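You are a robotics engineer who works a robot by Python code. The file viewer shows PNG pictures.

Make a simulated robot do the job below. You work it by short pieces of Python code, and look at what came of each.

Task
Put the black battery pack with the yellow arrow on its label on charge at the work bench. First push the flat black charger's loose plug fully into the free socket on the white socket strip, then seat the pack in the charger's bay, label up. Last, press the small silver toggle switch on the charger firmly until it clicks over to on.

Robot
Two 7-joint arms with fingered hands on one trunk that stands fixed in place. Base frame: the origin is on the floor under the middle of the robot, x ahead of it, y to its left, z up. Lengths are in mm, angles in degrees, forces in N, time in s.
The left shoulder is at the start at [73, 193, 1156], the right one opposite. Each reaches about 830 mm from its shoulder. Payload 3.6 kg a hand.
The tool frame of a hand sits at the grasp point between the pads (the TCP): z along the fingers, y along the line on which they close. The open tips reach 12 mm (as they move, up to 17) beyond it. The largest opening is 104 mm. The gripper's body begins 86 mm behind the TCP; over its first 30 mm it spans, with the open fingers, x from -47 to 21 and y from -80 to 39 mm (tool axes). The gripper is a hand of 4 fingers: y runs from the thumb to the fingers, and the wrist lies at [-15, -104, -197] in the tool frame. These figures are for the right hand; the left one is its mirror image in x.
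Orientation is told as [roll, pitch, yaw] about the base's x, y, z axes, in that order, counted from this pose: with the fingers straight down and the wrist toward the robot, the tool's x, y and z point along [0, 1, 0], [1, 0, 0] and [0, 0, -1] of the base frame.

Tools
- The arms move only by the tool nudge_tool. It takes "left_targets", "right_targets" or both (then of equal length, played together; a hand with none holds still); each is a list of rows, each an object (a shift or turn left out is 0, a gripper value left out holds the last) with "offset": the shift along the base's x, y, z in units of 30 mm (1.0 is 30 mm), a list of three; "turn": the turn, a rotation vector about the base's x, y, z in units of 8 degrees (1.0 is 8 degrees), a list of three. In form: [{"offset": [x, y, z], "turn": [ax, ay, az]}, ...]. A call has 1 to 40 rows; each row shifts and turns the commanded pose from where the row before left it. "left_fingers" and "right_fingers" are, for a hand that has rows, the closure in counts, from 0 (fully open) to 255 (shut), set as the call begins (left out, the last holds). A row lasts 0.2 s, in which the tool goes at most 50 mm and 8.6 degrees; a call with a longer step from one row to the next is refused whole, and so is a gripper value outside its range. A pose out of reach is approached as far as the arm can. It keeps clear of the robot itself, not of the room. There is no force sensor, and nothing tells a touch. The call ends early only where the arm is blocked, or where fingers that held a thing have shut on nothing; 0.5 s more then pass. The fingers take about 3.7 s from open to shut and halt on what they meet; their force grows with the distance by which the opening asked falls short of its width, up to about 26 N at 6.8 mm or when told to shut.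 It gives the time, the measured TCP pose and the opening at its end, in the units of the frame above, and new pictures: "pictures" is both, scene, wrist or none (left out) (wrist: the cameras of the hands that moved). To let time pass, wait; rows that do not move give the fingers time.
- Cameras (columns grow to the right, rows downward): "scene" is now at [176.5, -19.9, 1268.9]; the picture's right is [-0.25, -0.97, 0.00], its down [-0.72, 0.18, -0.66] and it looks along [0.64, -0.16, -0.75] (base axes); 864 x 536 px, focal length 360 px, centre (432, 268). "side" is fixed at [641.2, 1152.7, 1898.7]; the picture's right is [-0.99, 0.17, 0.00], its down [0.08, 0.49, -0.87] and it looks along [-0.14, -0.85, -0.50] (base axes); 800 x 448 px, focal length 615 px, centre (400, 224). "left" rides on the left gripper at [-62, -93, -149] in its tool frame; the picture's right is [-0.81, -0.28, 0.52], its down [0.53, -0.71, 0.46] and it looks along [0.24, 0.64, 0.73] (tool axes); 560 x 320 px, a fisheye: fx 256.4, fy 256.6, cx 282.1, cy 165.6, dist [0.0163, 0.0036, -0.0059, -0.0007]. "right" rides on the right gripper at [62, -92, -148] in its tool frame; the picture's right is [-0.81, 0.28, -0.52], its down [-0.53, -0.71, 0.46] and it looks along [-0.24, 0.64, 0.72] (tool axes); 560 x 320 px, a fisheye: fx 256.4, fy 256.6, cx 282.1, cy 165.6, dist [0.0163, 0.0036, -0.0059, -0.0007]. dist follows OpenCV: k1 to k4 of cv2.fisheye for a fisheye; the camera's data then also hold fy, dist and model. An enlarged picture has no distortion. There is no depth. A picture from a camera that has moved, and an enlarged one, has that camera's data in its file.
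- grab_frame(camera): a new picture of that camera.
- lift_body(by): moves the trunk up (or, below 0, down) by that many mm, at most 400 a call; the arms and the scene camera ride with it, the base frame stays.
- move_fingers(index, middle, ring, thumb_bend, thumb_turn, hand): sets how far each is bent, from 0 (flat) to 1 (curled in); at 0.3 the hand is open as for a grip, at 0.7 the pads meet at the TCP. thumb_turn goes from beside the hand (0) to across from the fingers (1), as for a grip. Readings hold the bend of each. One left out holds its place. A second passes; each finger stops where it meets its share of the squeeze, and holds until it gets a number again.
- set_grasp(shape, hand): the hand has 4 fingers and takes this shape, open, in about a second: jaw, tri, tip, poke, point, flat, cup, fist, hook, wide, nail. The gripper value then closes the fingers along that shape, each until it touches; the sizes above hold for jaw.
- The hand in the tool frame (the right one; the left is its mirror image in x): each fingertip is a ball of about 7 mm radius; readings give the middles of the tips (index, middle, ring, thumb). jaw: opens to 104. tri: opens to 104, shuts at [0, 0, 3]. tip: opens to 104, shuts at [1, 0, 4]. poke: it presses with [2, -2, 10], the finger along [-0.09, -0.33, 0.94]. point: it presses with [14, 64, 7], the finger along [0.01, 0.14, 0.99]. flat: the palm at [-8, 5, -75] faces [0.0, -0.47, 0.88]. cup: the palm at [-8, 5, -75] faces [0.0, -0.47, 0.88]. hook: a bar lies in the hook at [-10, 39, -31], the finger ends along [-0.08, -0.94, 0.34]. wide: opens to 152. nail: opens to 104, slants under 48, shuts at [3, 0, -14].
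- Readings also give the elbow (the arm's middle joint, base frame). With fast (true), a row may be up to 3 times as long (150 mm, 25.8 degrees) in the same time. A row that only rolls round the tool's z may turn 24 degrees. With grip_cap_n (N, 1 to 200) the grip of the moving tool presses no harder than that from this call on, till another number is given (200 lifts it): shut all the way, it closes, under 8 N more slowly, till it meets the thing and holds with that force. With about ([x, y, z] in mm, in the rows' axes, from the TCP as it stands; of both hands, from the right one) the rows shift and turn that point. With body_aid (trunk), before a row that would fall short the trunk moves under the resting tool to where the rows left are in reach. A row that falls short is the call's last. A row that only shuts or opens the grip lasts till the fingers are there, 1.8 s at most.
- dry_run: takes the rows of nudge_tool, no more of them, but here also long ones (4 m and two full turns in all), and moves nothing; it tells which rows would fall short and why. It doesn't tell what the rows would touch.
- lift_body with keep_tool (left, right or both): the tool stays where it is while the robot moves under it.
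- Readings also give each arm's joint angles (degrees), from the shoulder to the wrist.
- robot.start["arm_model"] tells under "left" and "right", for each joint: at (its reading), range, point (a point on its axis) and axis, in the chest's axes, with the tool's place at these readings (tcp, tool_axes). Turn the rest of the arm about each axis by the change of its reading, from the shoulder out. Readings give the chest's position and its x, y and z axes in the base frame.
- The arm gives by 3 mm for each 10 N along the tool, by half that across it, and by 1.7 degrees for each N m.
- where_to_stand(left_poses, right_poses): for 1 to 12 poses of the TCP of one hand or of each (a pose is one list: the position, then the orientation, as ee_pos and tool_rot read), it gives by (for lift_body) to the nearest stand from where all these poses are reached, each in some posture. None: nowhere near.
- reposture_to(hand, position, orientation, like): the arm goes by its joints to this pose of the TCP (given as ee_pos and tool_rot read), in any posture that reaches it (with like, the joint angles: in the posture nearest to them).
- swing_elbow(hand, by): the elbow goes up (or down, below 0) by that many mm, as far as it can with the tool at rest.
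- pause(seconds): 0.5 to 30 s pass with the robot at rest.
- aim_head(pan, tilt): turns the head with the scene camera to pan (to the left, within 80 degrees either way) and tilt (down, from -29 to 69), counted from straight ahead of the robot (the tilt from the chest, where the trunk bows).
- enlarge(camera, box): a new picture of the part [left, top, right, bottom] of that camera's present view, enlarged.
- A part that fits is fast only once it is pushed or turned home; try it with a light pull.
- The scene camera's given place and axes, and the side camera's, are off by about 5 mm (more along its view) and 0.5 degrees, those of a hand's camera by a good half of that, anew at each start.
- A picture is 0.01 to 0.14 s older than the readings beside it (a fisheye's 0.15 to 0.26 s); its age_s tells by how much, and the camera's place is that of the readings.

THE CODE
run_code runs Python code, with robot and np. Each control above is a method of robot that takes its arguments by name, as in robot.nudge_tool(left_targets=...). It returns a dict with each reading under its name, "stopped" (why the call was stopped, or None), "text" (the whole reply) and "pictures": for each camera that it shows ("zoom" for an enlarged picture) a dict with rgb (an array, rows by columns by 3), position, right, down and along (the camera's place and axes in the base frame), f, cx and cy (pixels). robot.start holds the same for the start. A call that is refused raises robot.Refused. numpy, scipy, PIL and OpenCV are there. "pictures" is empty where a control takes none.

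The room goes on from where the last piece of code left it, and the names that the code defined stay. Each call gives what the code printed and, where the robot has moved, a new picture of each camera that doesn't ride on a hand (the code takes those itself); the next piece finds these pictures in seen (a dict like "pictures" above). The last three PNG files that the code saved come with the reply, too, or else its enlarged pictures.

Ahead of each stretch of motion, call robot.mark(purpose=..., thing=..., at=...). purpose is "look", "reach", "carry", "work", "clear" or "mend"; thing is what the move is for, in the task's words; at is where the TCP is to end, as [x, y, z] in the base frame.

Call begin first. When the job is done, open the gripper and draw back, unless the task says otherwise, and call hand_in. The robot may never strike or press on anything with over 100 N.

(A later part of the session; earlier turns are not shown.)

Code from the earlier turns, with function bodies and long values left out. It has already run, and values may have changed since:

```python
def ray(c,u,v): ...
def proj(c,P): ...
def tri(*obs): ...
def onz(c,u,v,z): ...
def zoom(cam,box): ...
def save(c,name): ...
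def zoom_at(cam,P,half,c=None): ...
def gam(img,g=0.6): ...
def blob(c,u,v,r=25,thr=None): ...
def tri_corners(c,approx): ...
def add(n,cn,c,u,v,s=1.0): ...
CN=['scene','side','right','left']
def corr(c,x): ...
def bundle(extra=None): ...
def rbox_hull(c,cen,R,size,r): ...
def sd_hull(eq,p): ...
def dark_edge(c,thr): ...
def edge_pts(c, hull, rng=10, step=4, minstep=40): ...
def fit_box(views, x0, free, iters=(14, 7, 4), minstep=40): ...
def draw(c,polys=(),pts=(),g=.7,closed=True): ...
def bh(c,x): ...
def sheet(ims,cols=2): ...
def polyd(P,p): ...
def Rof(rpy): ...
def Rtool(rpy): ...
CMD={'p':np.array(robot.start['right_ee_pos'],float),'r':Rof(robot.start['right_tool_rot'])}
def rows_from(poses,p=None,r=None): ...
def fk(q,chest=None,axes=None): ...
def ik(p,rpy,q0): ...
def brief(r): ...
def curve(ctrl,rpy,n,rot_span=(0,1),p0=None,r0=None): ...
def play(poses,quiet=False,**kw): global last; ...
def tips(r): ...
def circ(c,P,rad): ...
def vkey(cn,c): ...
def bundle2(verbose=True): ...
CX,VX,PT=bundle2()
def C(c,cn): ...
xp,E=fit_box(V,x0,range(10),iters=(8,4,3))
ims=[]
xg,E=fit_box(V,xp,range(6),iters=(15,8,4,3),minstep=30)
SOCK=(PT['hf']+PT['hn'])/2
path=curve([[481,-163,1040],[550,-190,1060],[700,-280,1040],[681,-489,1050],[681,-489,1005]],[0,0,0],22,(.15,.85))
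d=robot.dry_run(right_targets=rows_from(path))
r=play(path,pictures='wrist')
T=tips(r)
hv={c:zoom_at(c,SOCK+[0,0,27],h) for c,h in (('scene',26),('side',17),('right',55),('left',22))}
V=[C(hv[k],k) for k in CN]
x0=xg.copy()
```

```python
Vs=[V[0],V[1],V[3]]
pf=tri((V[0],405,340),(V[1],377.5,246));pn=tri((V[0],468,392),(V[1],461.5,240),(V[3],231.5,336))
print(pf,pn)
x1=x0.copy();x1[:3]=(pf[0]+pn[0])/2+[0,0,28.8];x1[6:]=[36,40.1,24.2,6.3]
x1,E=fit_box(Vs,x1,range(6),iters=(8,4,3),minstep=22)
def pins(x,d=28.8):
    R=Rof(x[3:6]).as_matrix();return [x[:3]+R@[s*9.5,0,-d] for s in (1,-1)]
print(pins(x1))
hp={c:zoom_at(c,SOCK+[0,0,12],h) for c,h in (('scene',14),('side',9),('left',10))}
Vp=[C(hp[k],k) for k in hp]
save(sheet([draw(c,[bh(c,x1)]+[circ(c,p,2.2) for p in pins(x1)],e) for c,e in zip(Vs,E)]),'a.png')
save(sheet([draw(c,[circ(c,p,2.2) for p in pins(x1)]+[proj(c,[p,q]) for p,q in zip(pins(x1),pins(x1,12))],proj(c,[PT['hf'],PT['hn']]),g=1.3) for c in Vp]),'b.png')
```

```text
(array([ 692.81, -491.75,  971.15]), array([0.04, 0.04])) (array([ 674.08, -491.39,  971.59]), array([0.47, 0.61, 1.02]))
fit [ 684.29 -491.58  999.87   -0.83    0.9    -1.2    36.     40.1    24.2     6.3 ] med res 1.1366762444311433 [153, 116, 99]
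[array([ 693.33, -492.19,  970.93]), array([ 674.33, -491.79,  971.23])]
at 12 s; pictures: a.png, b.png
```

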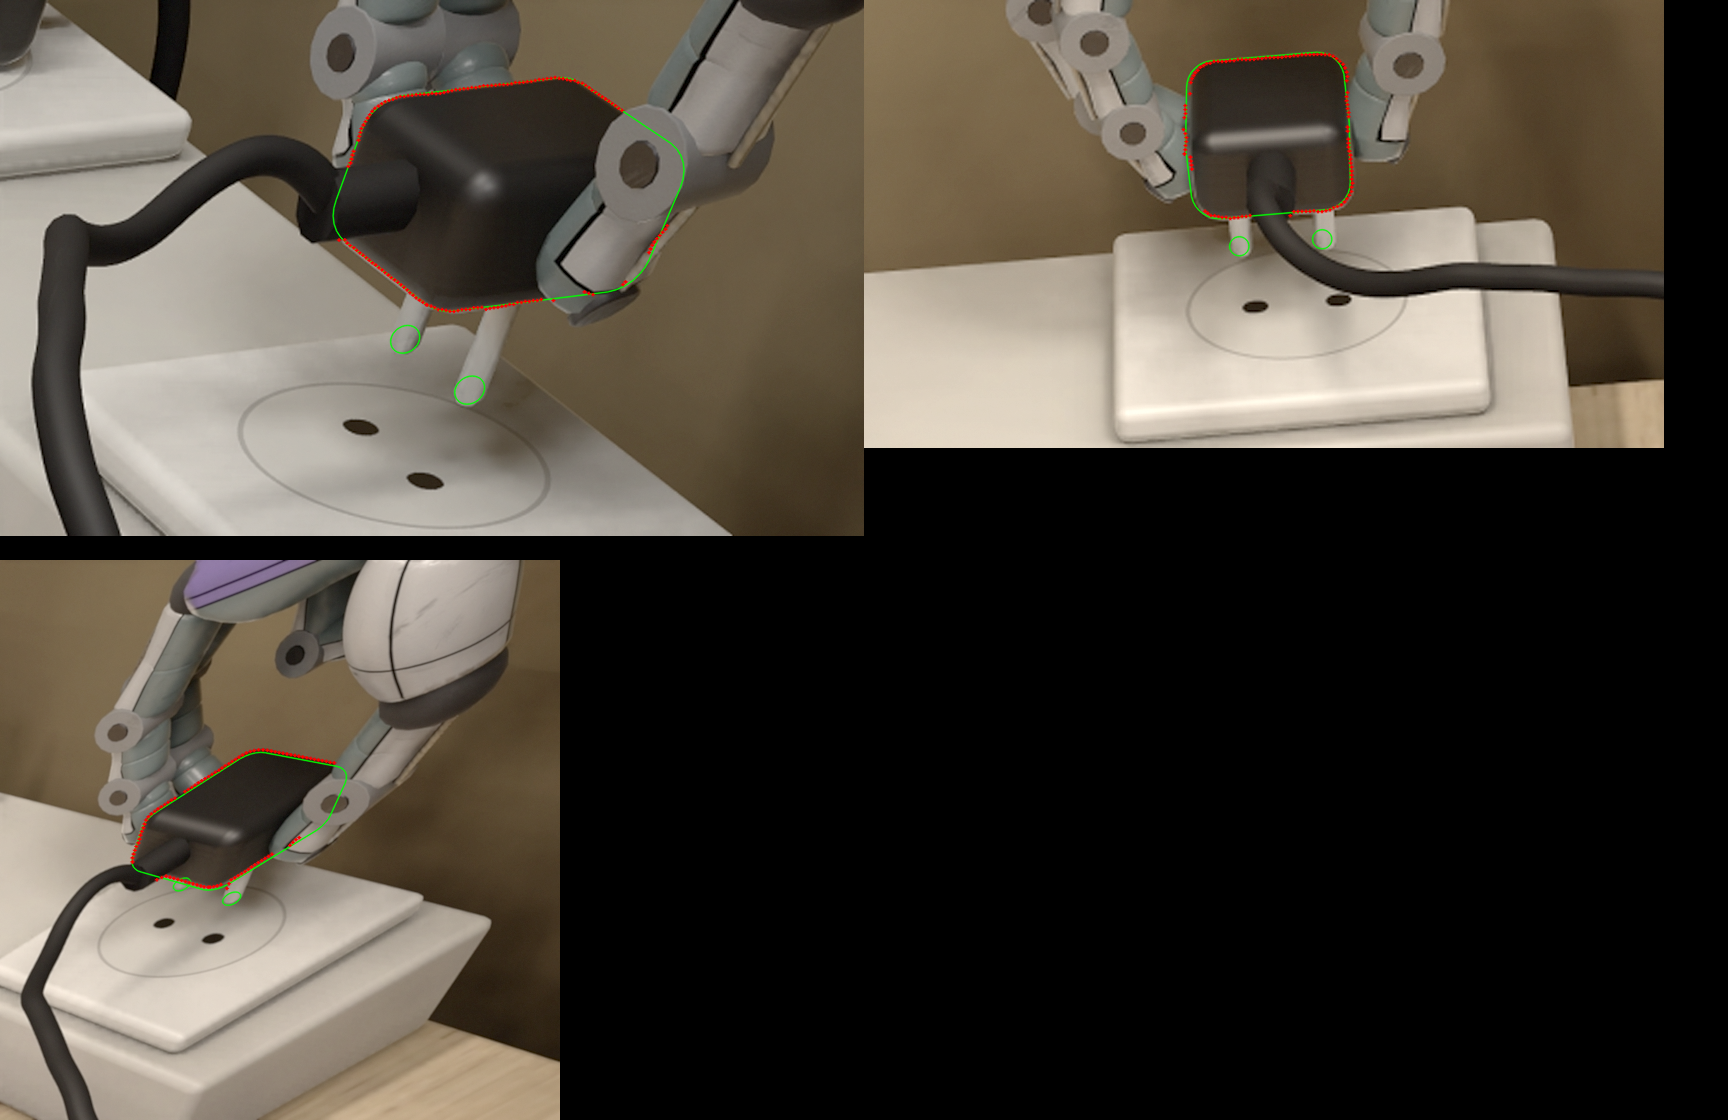

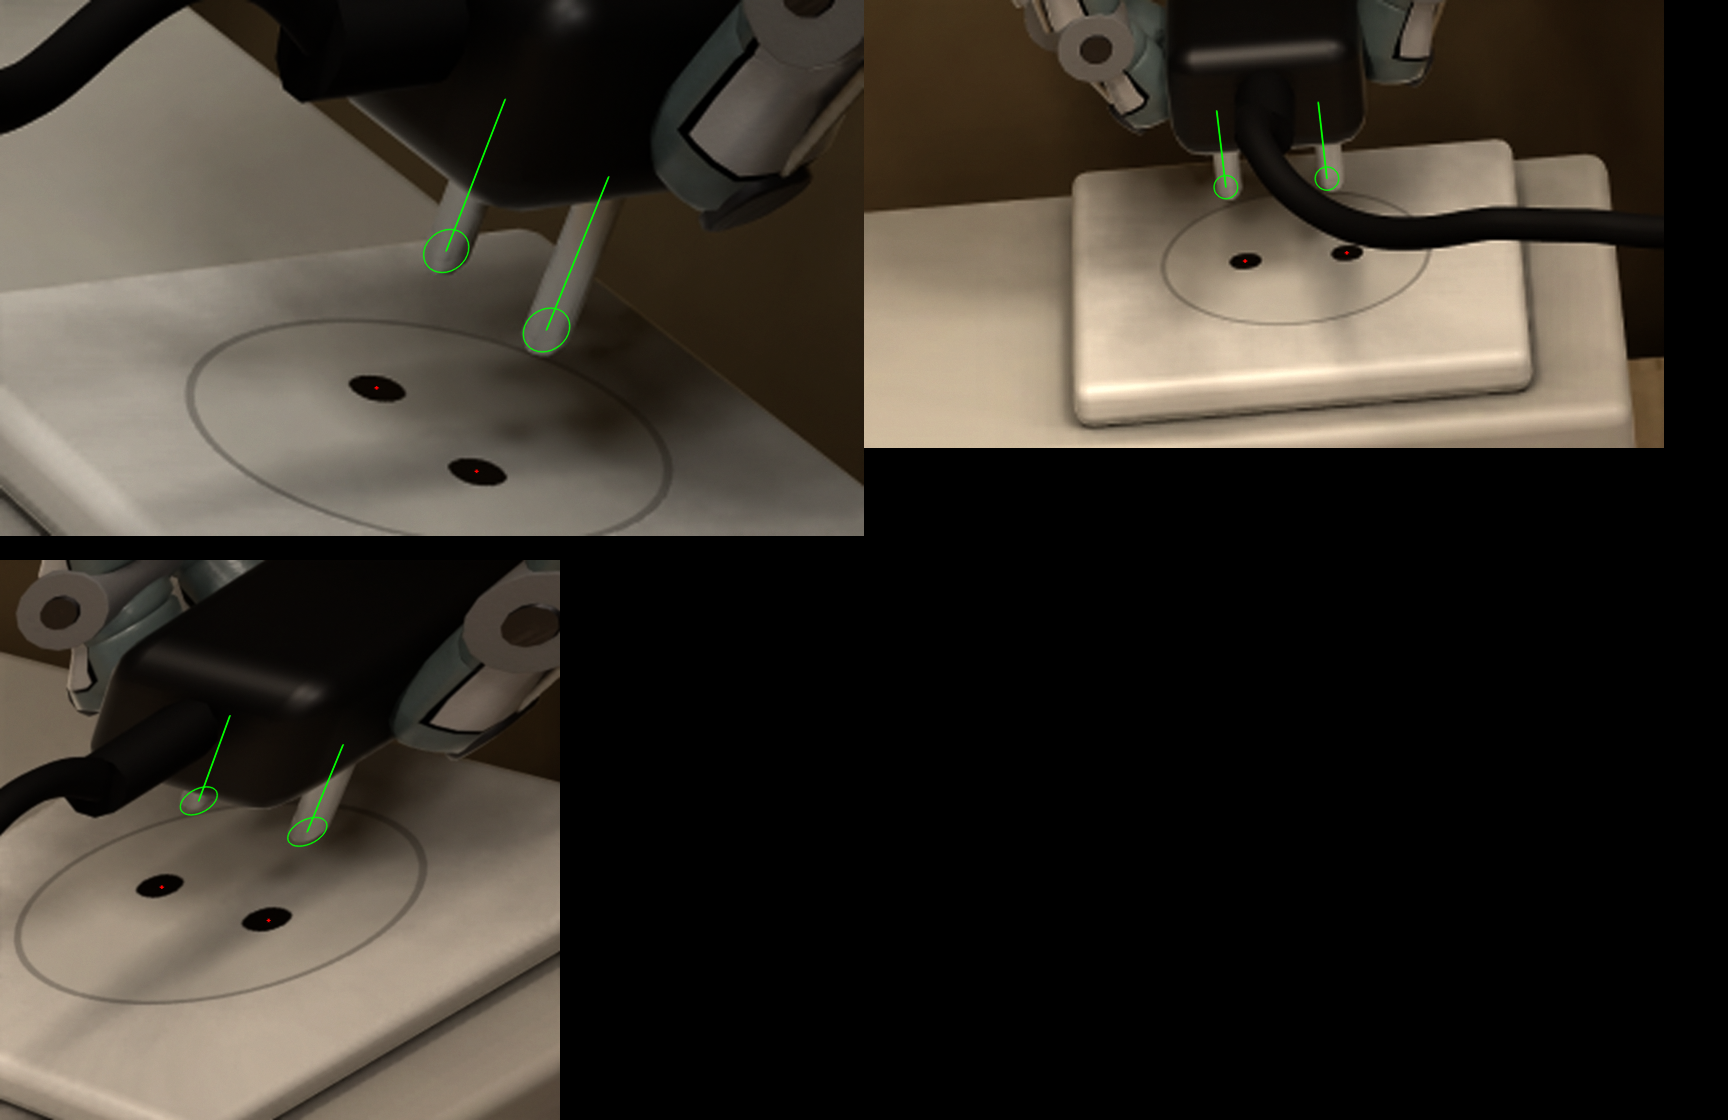

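```python
robot.mark(purpose='carry',thing="charger's loose plug",at=[678,-486,995])
r=play(curve([CMD['p']+[-2.3,3.1,-4],CMD['p']+[-2.3,3.1,-9.5]],[.4,-.4,.7],4))
def look_plug(x_guess,fit=True):
    global hv,hp,Vs,Vp
    hv={c:zoom_at(c,SOCK+[0,0,22],h) for c,h in (('scene',22),('side',14),('left',16),('right',55))}
    Vs=[C(hv[k],k) for k in ('scene','side','left')]
    x,E=fit_box(Vs,x_guess,range(6),iters=(10,5,3),minstep=22) if fit else (x_guess,[[]]*3)
    save(sheet([draw(c,[bh(c,x)],e,g=.8) for c,e in zip(Vs,E)]+[gam(hv['right']['rgb'],.8)]),'a.png')
    hp={c:zoom_at(c,SOCK+[0,0,5],h) for c,h in (('scene',12),('side',8),('left',9),('right',25))}
    Vp=[C(hp[k],k) for k in hp]
    save(sheet([draw(c,[circ(c,p,2.3) for p in pins(x)] if i<3 else [],[],g=1.0) for i,c in enumerate(Vp)]),'b.png')
    print('pins-holes',pins(x)[0]-PT['hf'],pins(x)[1]-PT['hn'],'gap',x[2]-12-SOCK[2]);return x
g=x1.copy();g[:3]+=[-2.3,3.1,-9.5]
x2=look_plug(g)
```

```text
stopped None
  time_s 13.4
  right_ee_pos [677.6, -486.0, 996.5]
  right_tool_rot [0.2, -0.4, 0.7]
  right_grip_width 28.4
  right_bend [0.59, 0.59, 1.0, 0.57, 1.0]
  right_fingertips [[7.7, 22.1, 4.4], [-8.7, 22.6, 2.8], [-25.1, -4.3, -65.7], [1.5, -23.4, 2.9]]
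  right_joint angles [-51.1, 131.6, 73.5, 35.7, 112.1, -54.0, -17.7]
  right_elbow [299.9, -405.8, 1187.3]
  chest position [55.8, 0.5, 1166.2]
  cmd [ 678.7 -485.9  995.5] [ 0.4 -0.4  0.7]
fit [ 681.13 -487.63  991.38   -0.72    0.15   -0.26   36.     40.1    24.2     6.3 ] med res 1.0662410652609111 [175, 151, 114]
pins-holes [-0.44  0.28  5.83] [-0.3   0.31  5.88] gap 22.655806933549457
at 13 s; pictures: scene, side, a.png, b.png
```

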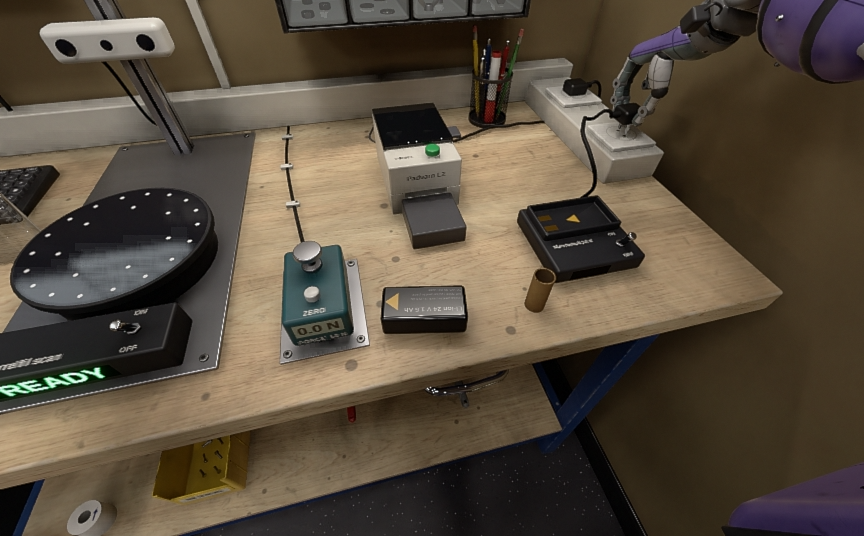

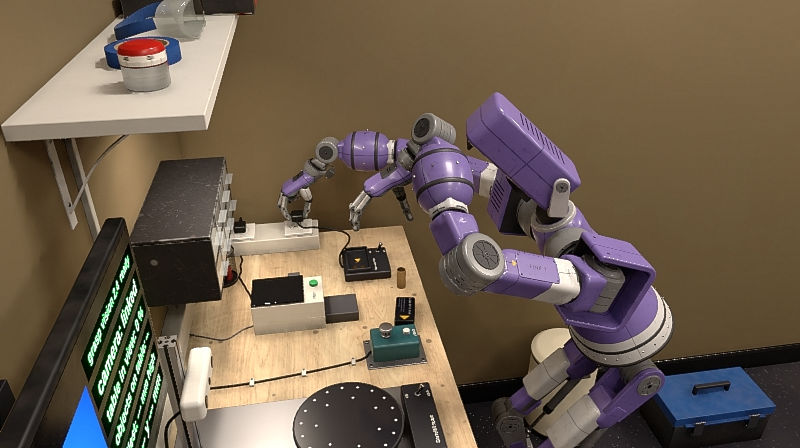

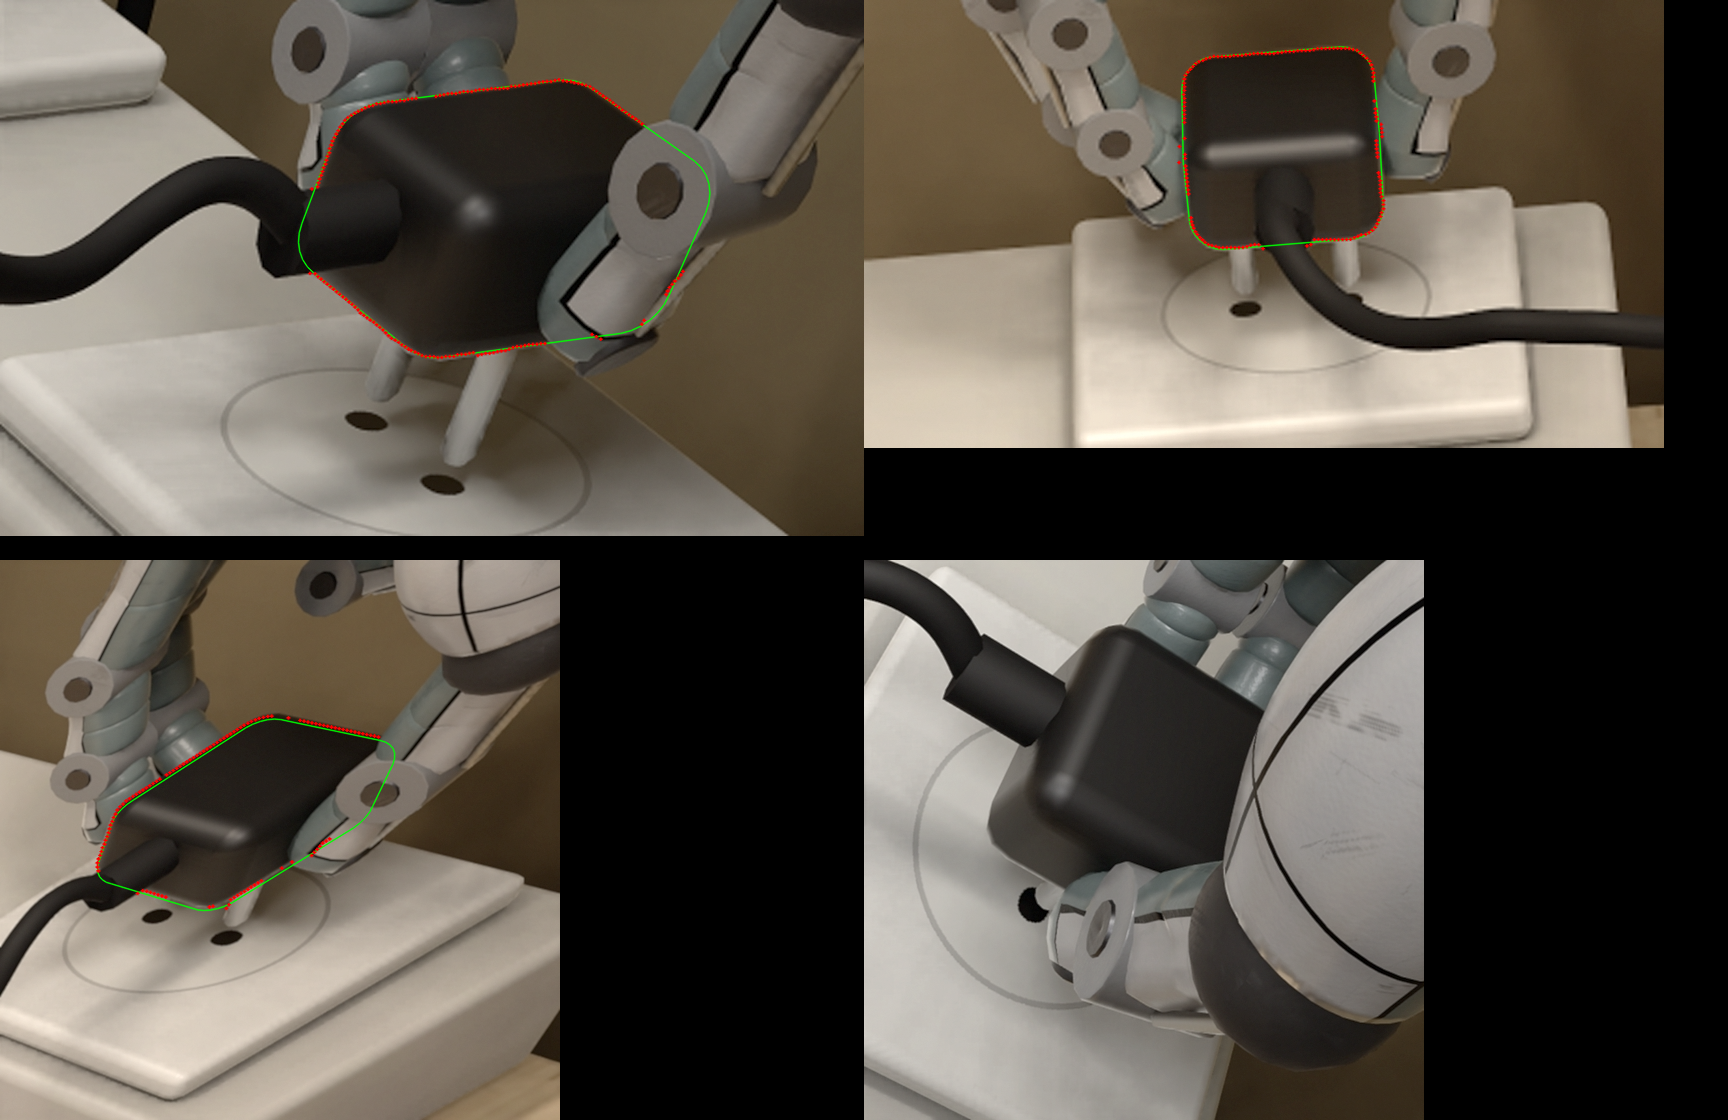

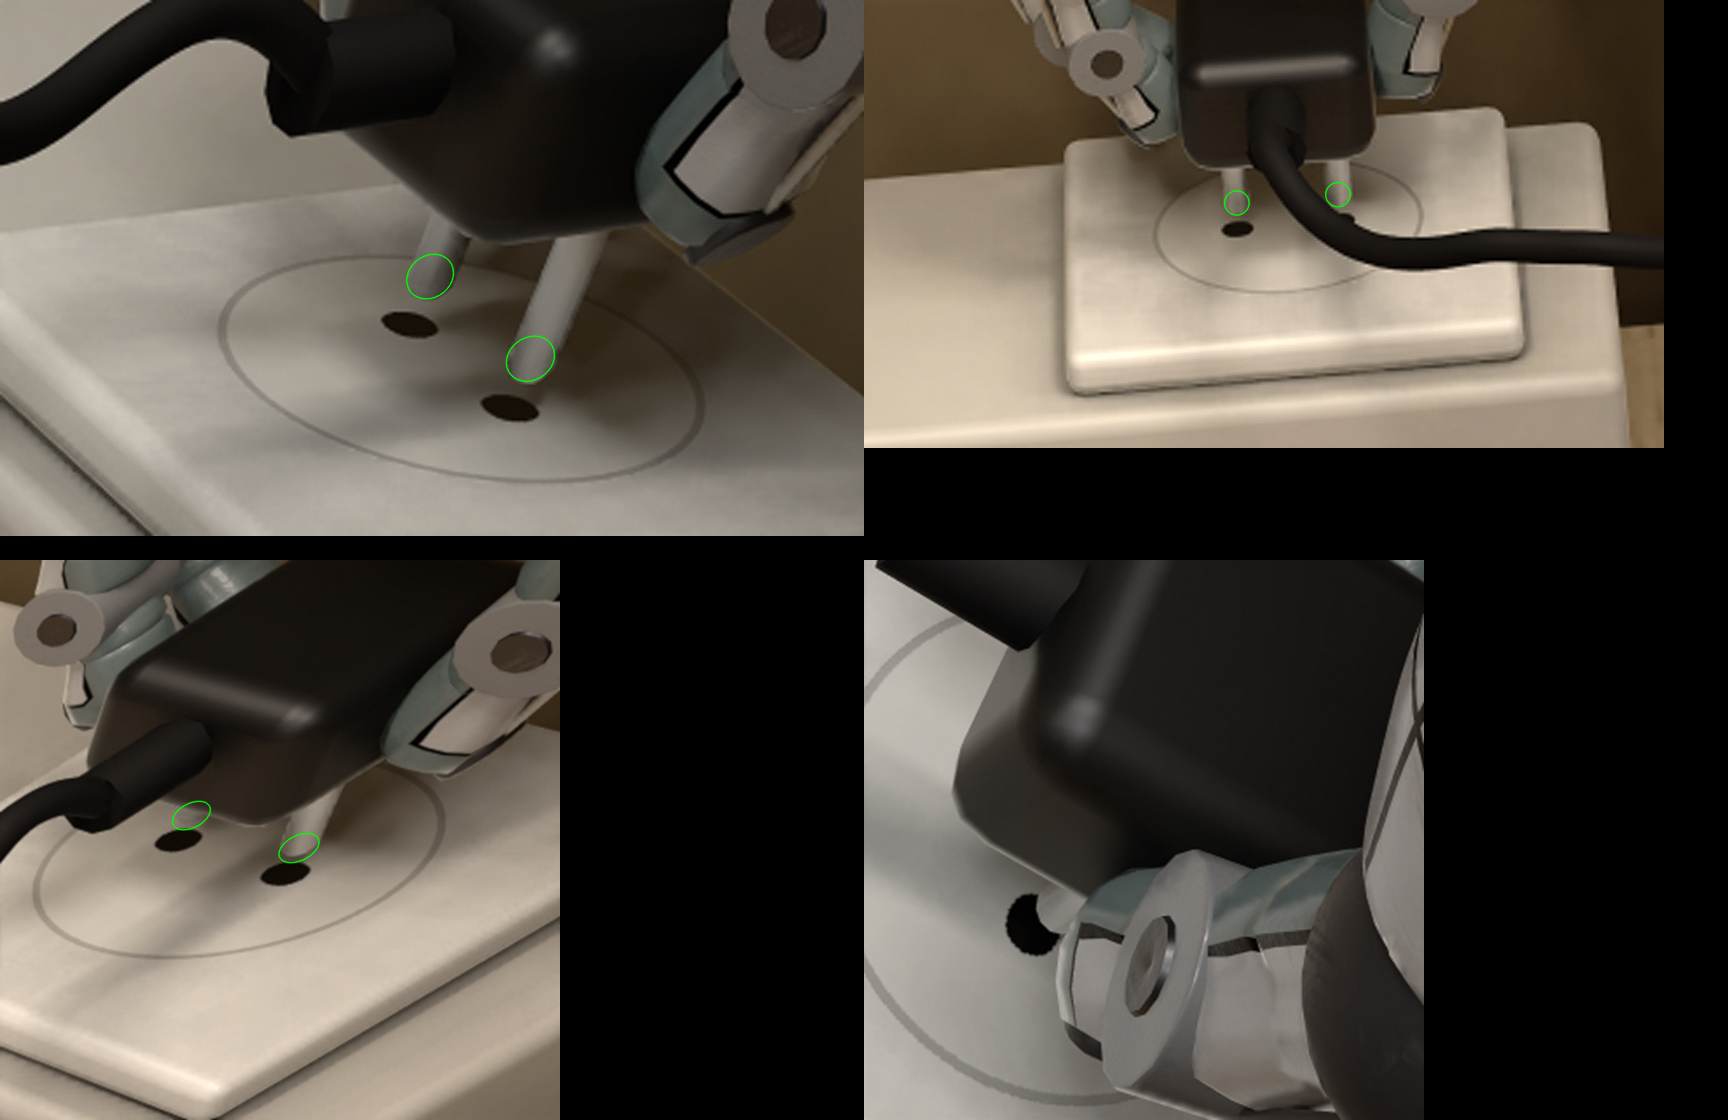

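```python
robot.mark(purpose='work',thing="charger's plug into the free socket",at=[678,-486,974])
r=play(curve([CMD['p']+[.3,-.2,-2],CMD['p']+[.3,-.2,-12]],None,6))
g=x2.copy();g[2]+=r['right_ee_pos'][2]-996.5
x3=look_plug(g)
```

```text
stopped None
  time_s 14.6
  right_ee_pos [679.1, -485.9, 986.9]
  right_tool_rot [0.2, -0.5, 0.7]
  right_grip_width 28.3
  right_bend [0.59, 0.59, 1.0, 0.57, 1.0]
  right_fingertips [[8.9, 22.4, 4.4], [-8.7, 22.6, 2.8], [-24.8, -3.6, -66.5], [0.9, -23.8, 3.2]]
  right_joint angles [-52.4, 131.8, 73.7, 35.4, 112.6, -53.0, -18.2]
  right_elbow [300.4, -408.1, 1182.7]
  chest position [55.4, 0.7, 1166.2]
  cmd [ 679.  -486.1  983.5] [ 0.4 -0.4  0.7]
fit [ 682.11 -487.99  981.8    -1.32    0.43    0.13   36.     40.1    24.2     6.3 ] med res 1.083288584022938 [172, 138, 136]
pins-holes [ 0.4  -0.32 -3.79] [ 0.53 -0.41 -3.65] gap 13.06923771628135
at 15 s; pictures: scene, side, a.png, b.png
```

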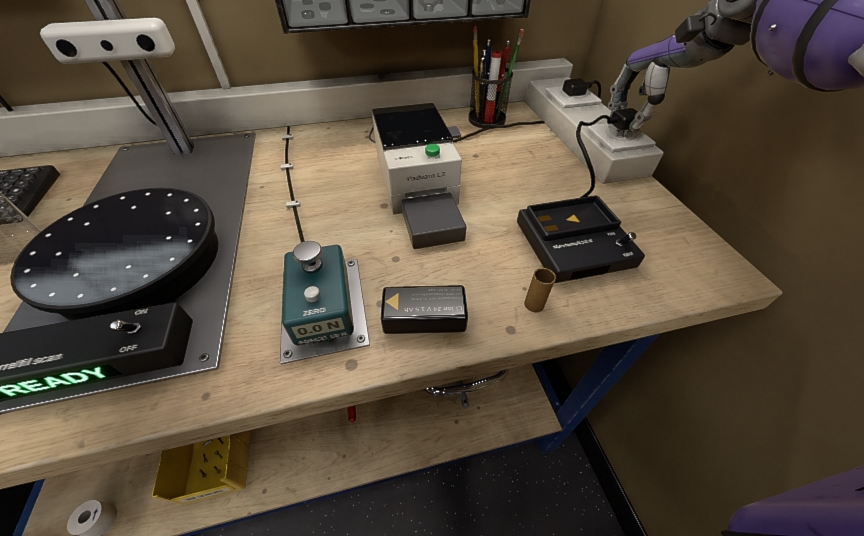

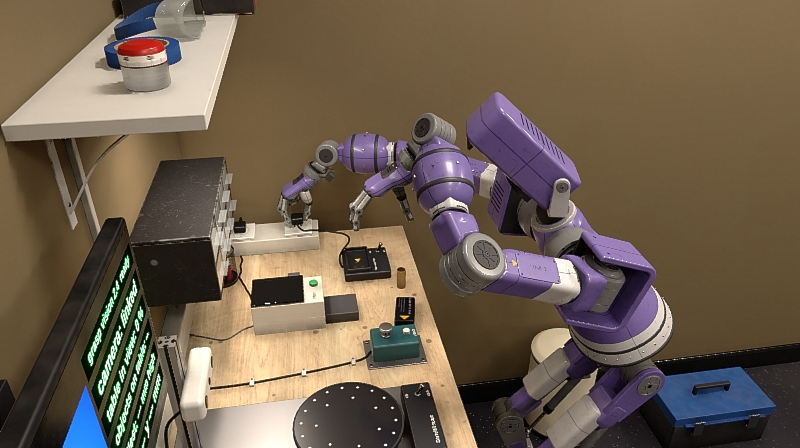

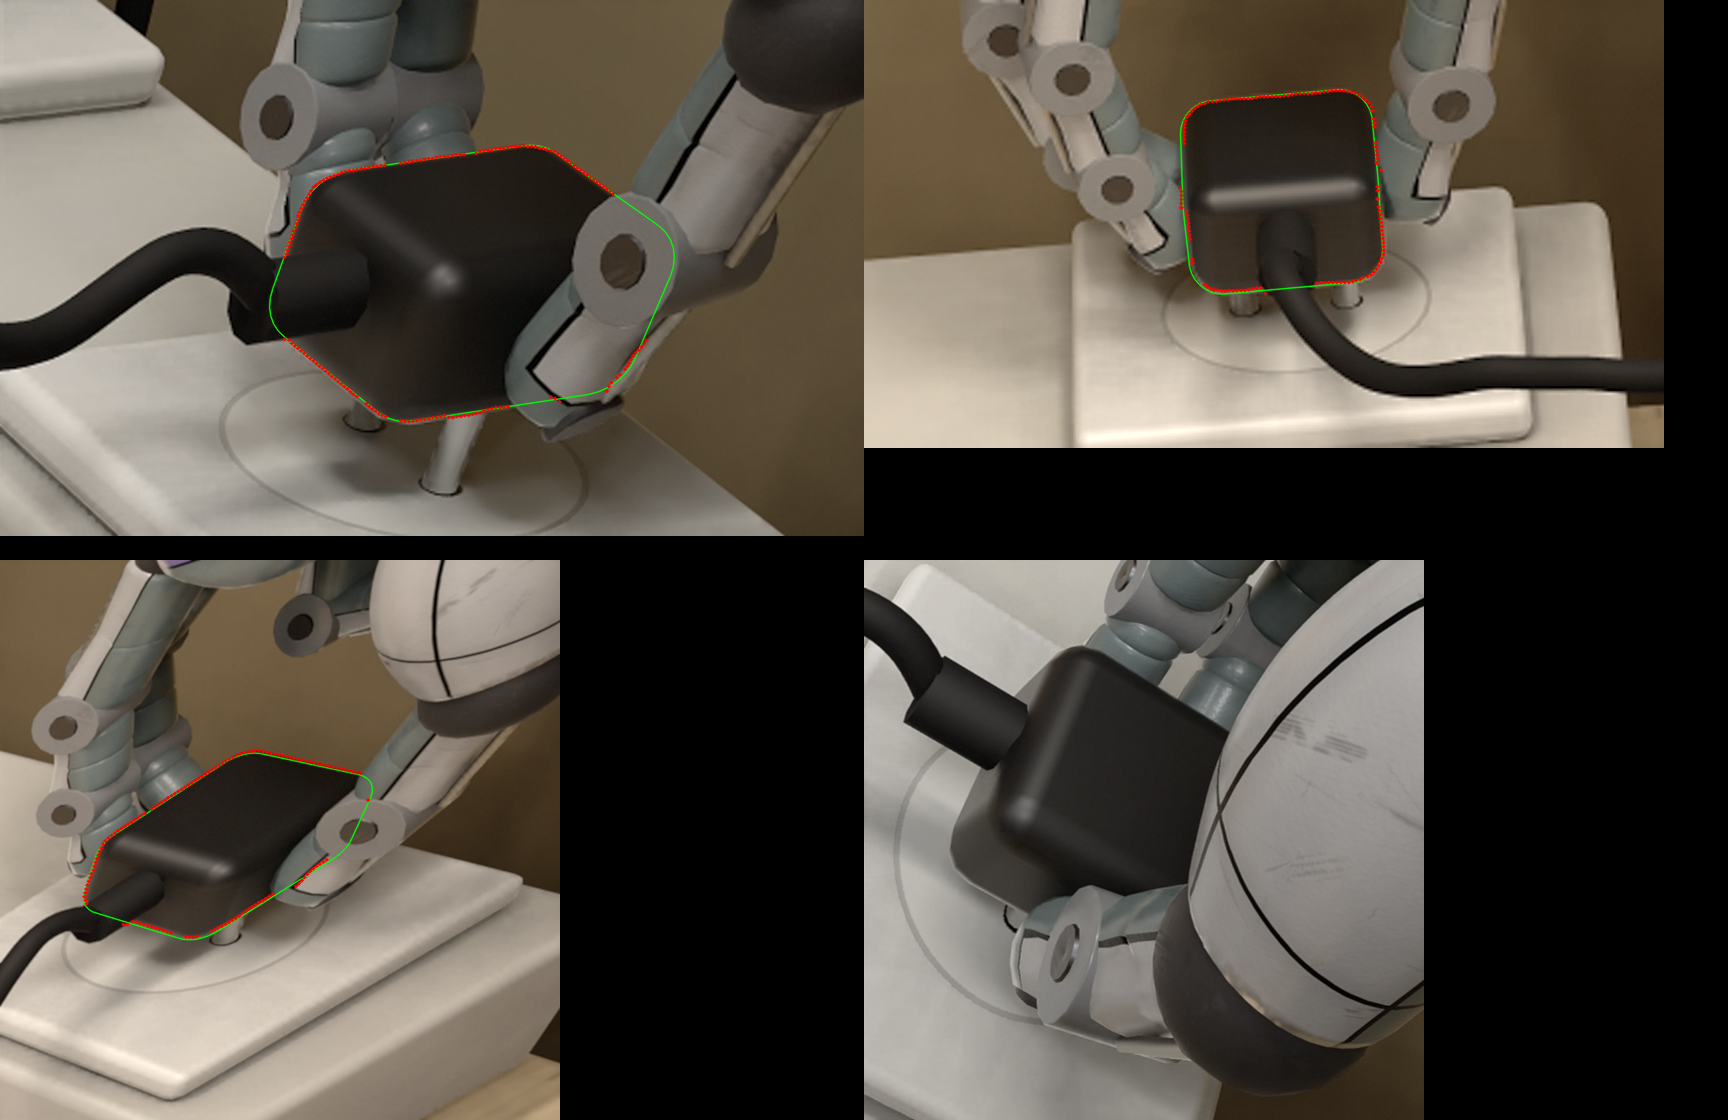

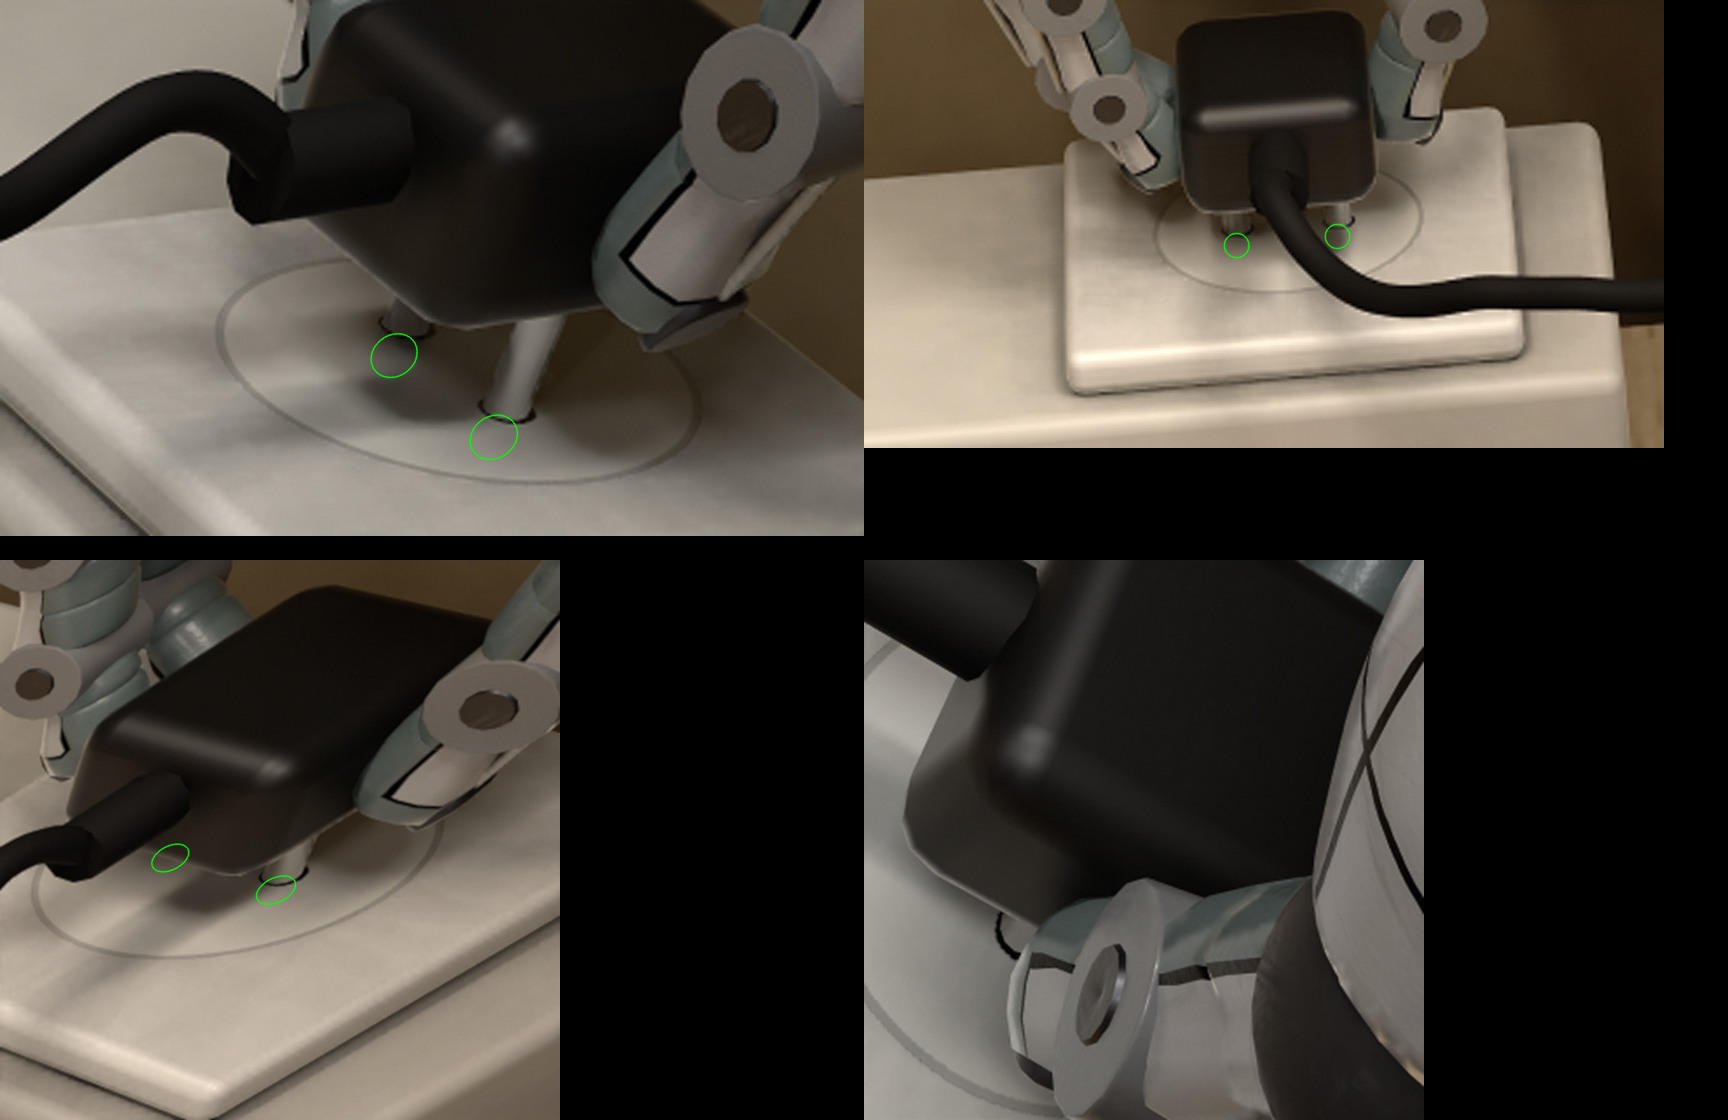

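```python
r=play(curve([CMD['p']+[-1.2,0,-18]],None,7))
g=x3.copy();g[2]+=r['right_ee_pos'][2]-986.9
x4=look_plug(g)
```

```text
stopped None
  time_s 16.3
  right_ee_pos [677.0, -486.0, 976.5]
  right_tool_rot [0.5, -1.2, 0.5]
  right_grip_width 28.3
  right_bend [0.59, 0.59, 1.0, 0.57, 1.0]
  right_fingertips [[8.9, 22.4, 4.4], [-8.7, 22.6, 2.8], [-24.8, -3.6, -66.5], [-0.5, -23.1, 1.9]]
  right_joint angles [-53.4, 130.8, 73.7, 37.0, 112.7, -50.9, -17.7]
  right_elbow [298.2, -410.0, 1177.4]
  chest position [53.7, 2.1, 1166.2]
  cmd [ 677.8 -486.1  965.5] [ 0.4 -0.4  0.7]
fit [ 680.97 -487.74  973.28    0.36   -0.81    0.79   36.     40.1    24.2     6.3 ] med res 0.9744149917468121 [140, 134, 111]
pins-holes [ -0.13   0.89 -12.11] [  0.01   0.57 -12.38] gap 4.5548479820853345
at 16 s; pictures: scene, side, a.png, b.png
```

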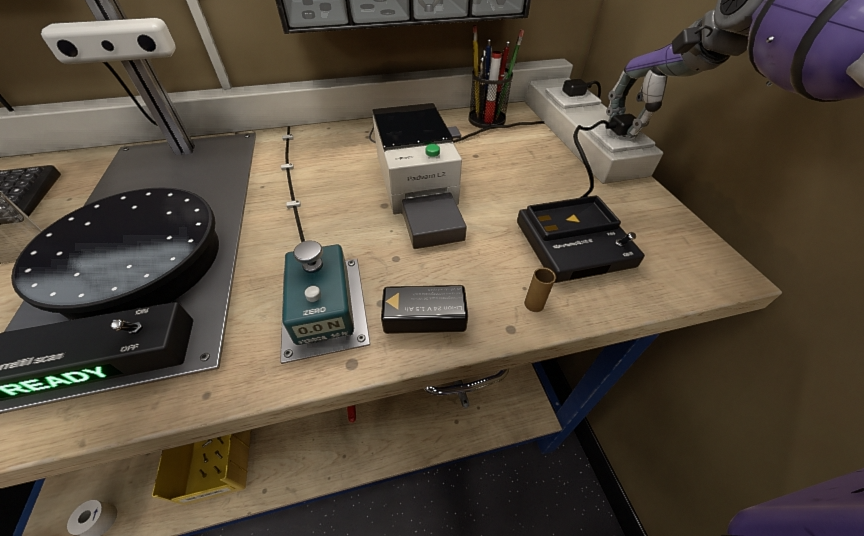

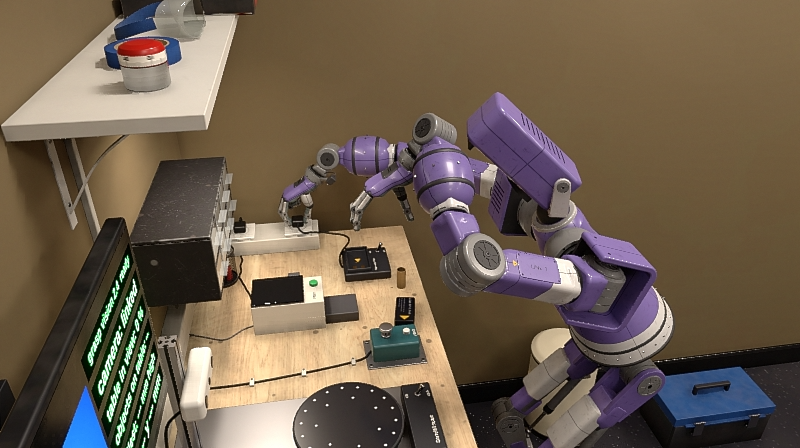

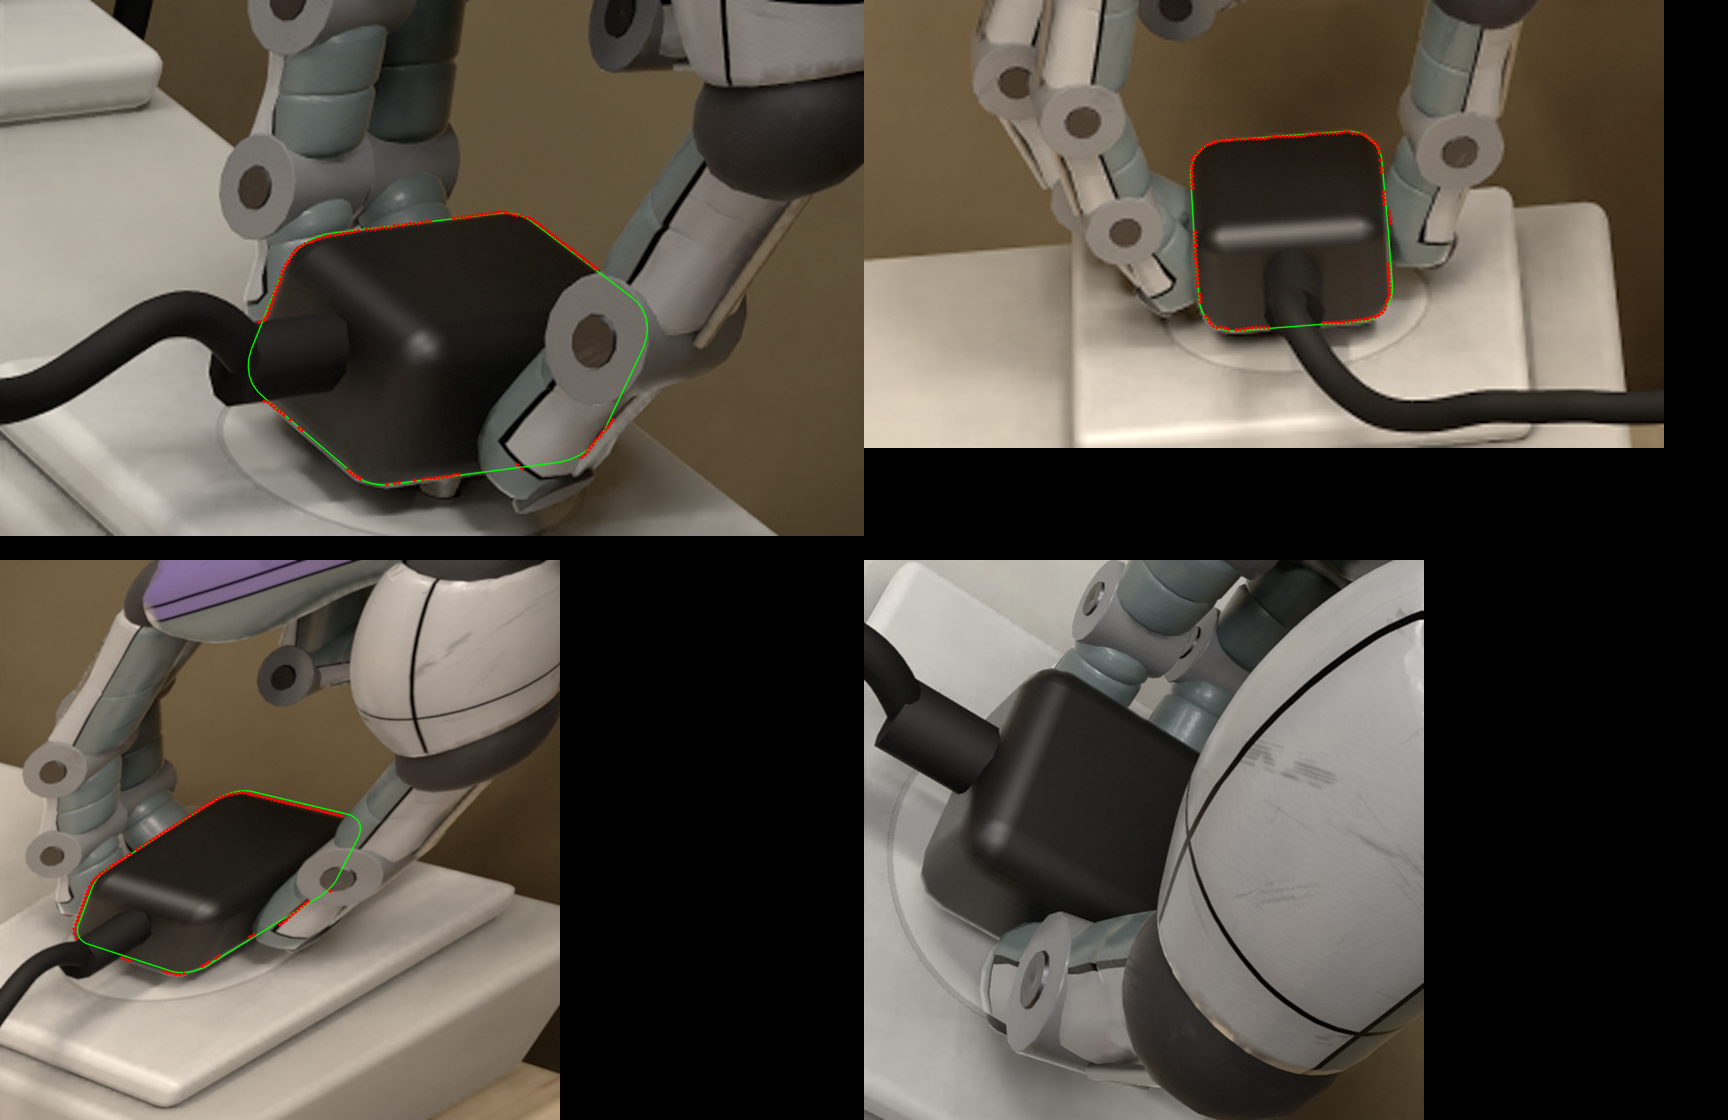

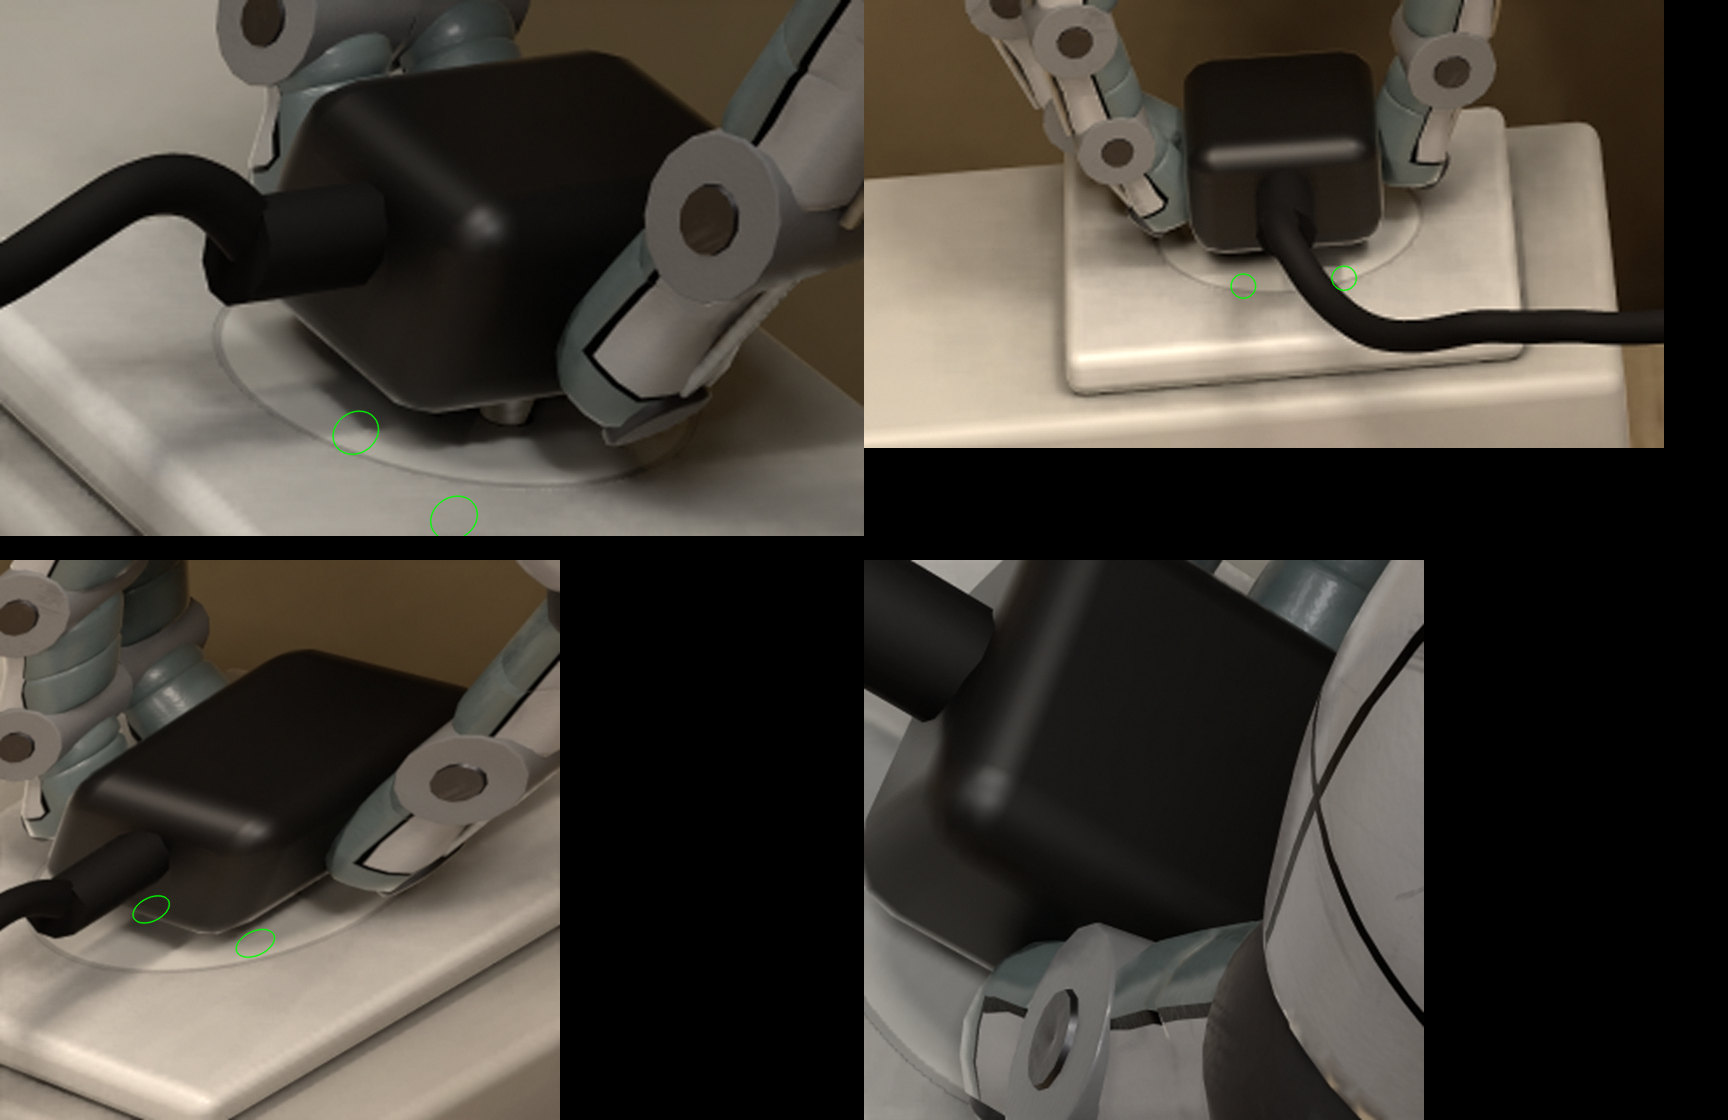

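```python
r=play(curve([CMD['p']+[1.0,0,-8]],[.2,0,.6],4))
g=x4.copy();g[2]+=(r['right_ee_pos'][2]-976.5)*.8
x5=look_plug(g)
```

```text
stopped None
  time_s 17.2
  right_ee_pos [676.8, -485.5, 972.5]
  right_tool_rot [0.3, -1.0, 0.7]
  right_grip_width 28.4
  right_bend [0.59, 0.59, 1.0, 0.57, 1.0]
  right_fingertips [[8.9, 22.4, 4.4], [-8.7, 22.6, 2.8], [-24.8, -3.6, -66.5], [-0.5, -23.1, 1.9]]
  right_joint angles [-54.3, 131.5, 73.9, 35.6, 113.2, -50.8, -18.7]
  right_elbow [301.1, -407.9, 1174.9]
  chest position [54.2, 2.0, 1166.5]
  cmd [ 678.8 -486.1  957.5] [0.2 0.  0.6]
fit [ 681.18 -487.96  968.5     1.33   -0.53    0.76   36.     40.1    24.2     6.3 ] med res 1.1675926503965002 [145, 138, 124]
pins-holes [ -0.06   1.15 -16.93] [  0.07   0.85 -17.1 ] gap -0.22394364164460967
at 17 s; pictures: scene, side, a.png, b.png
```

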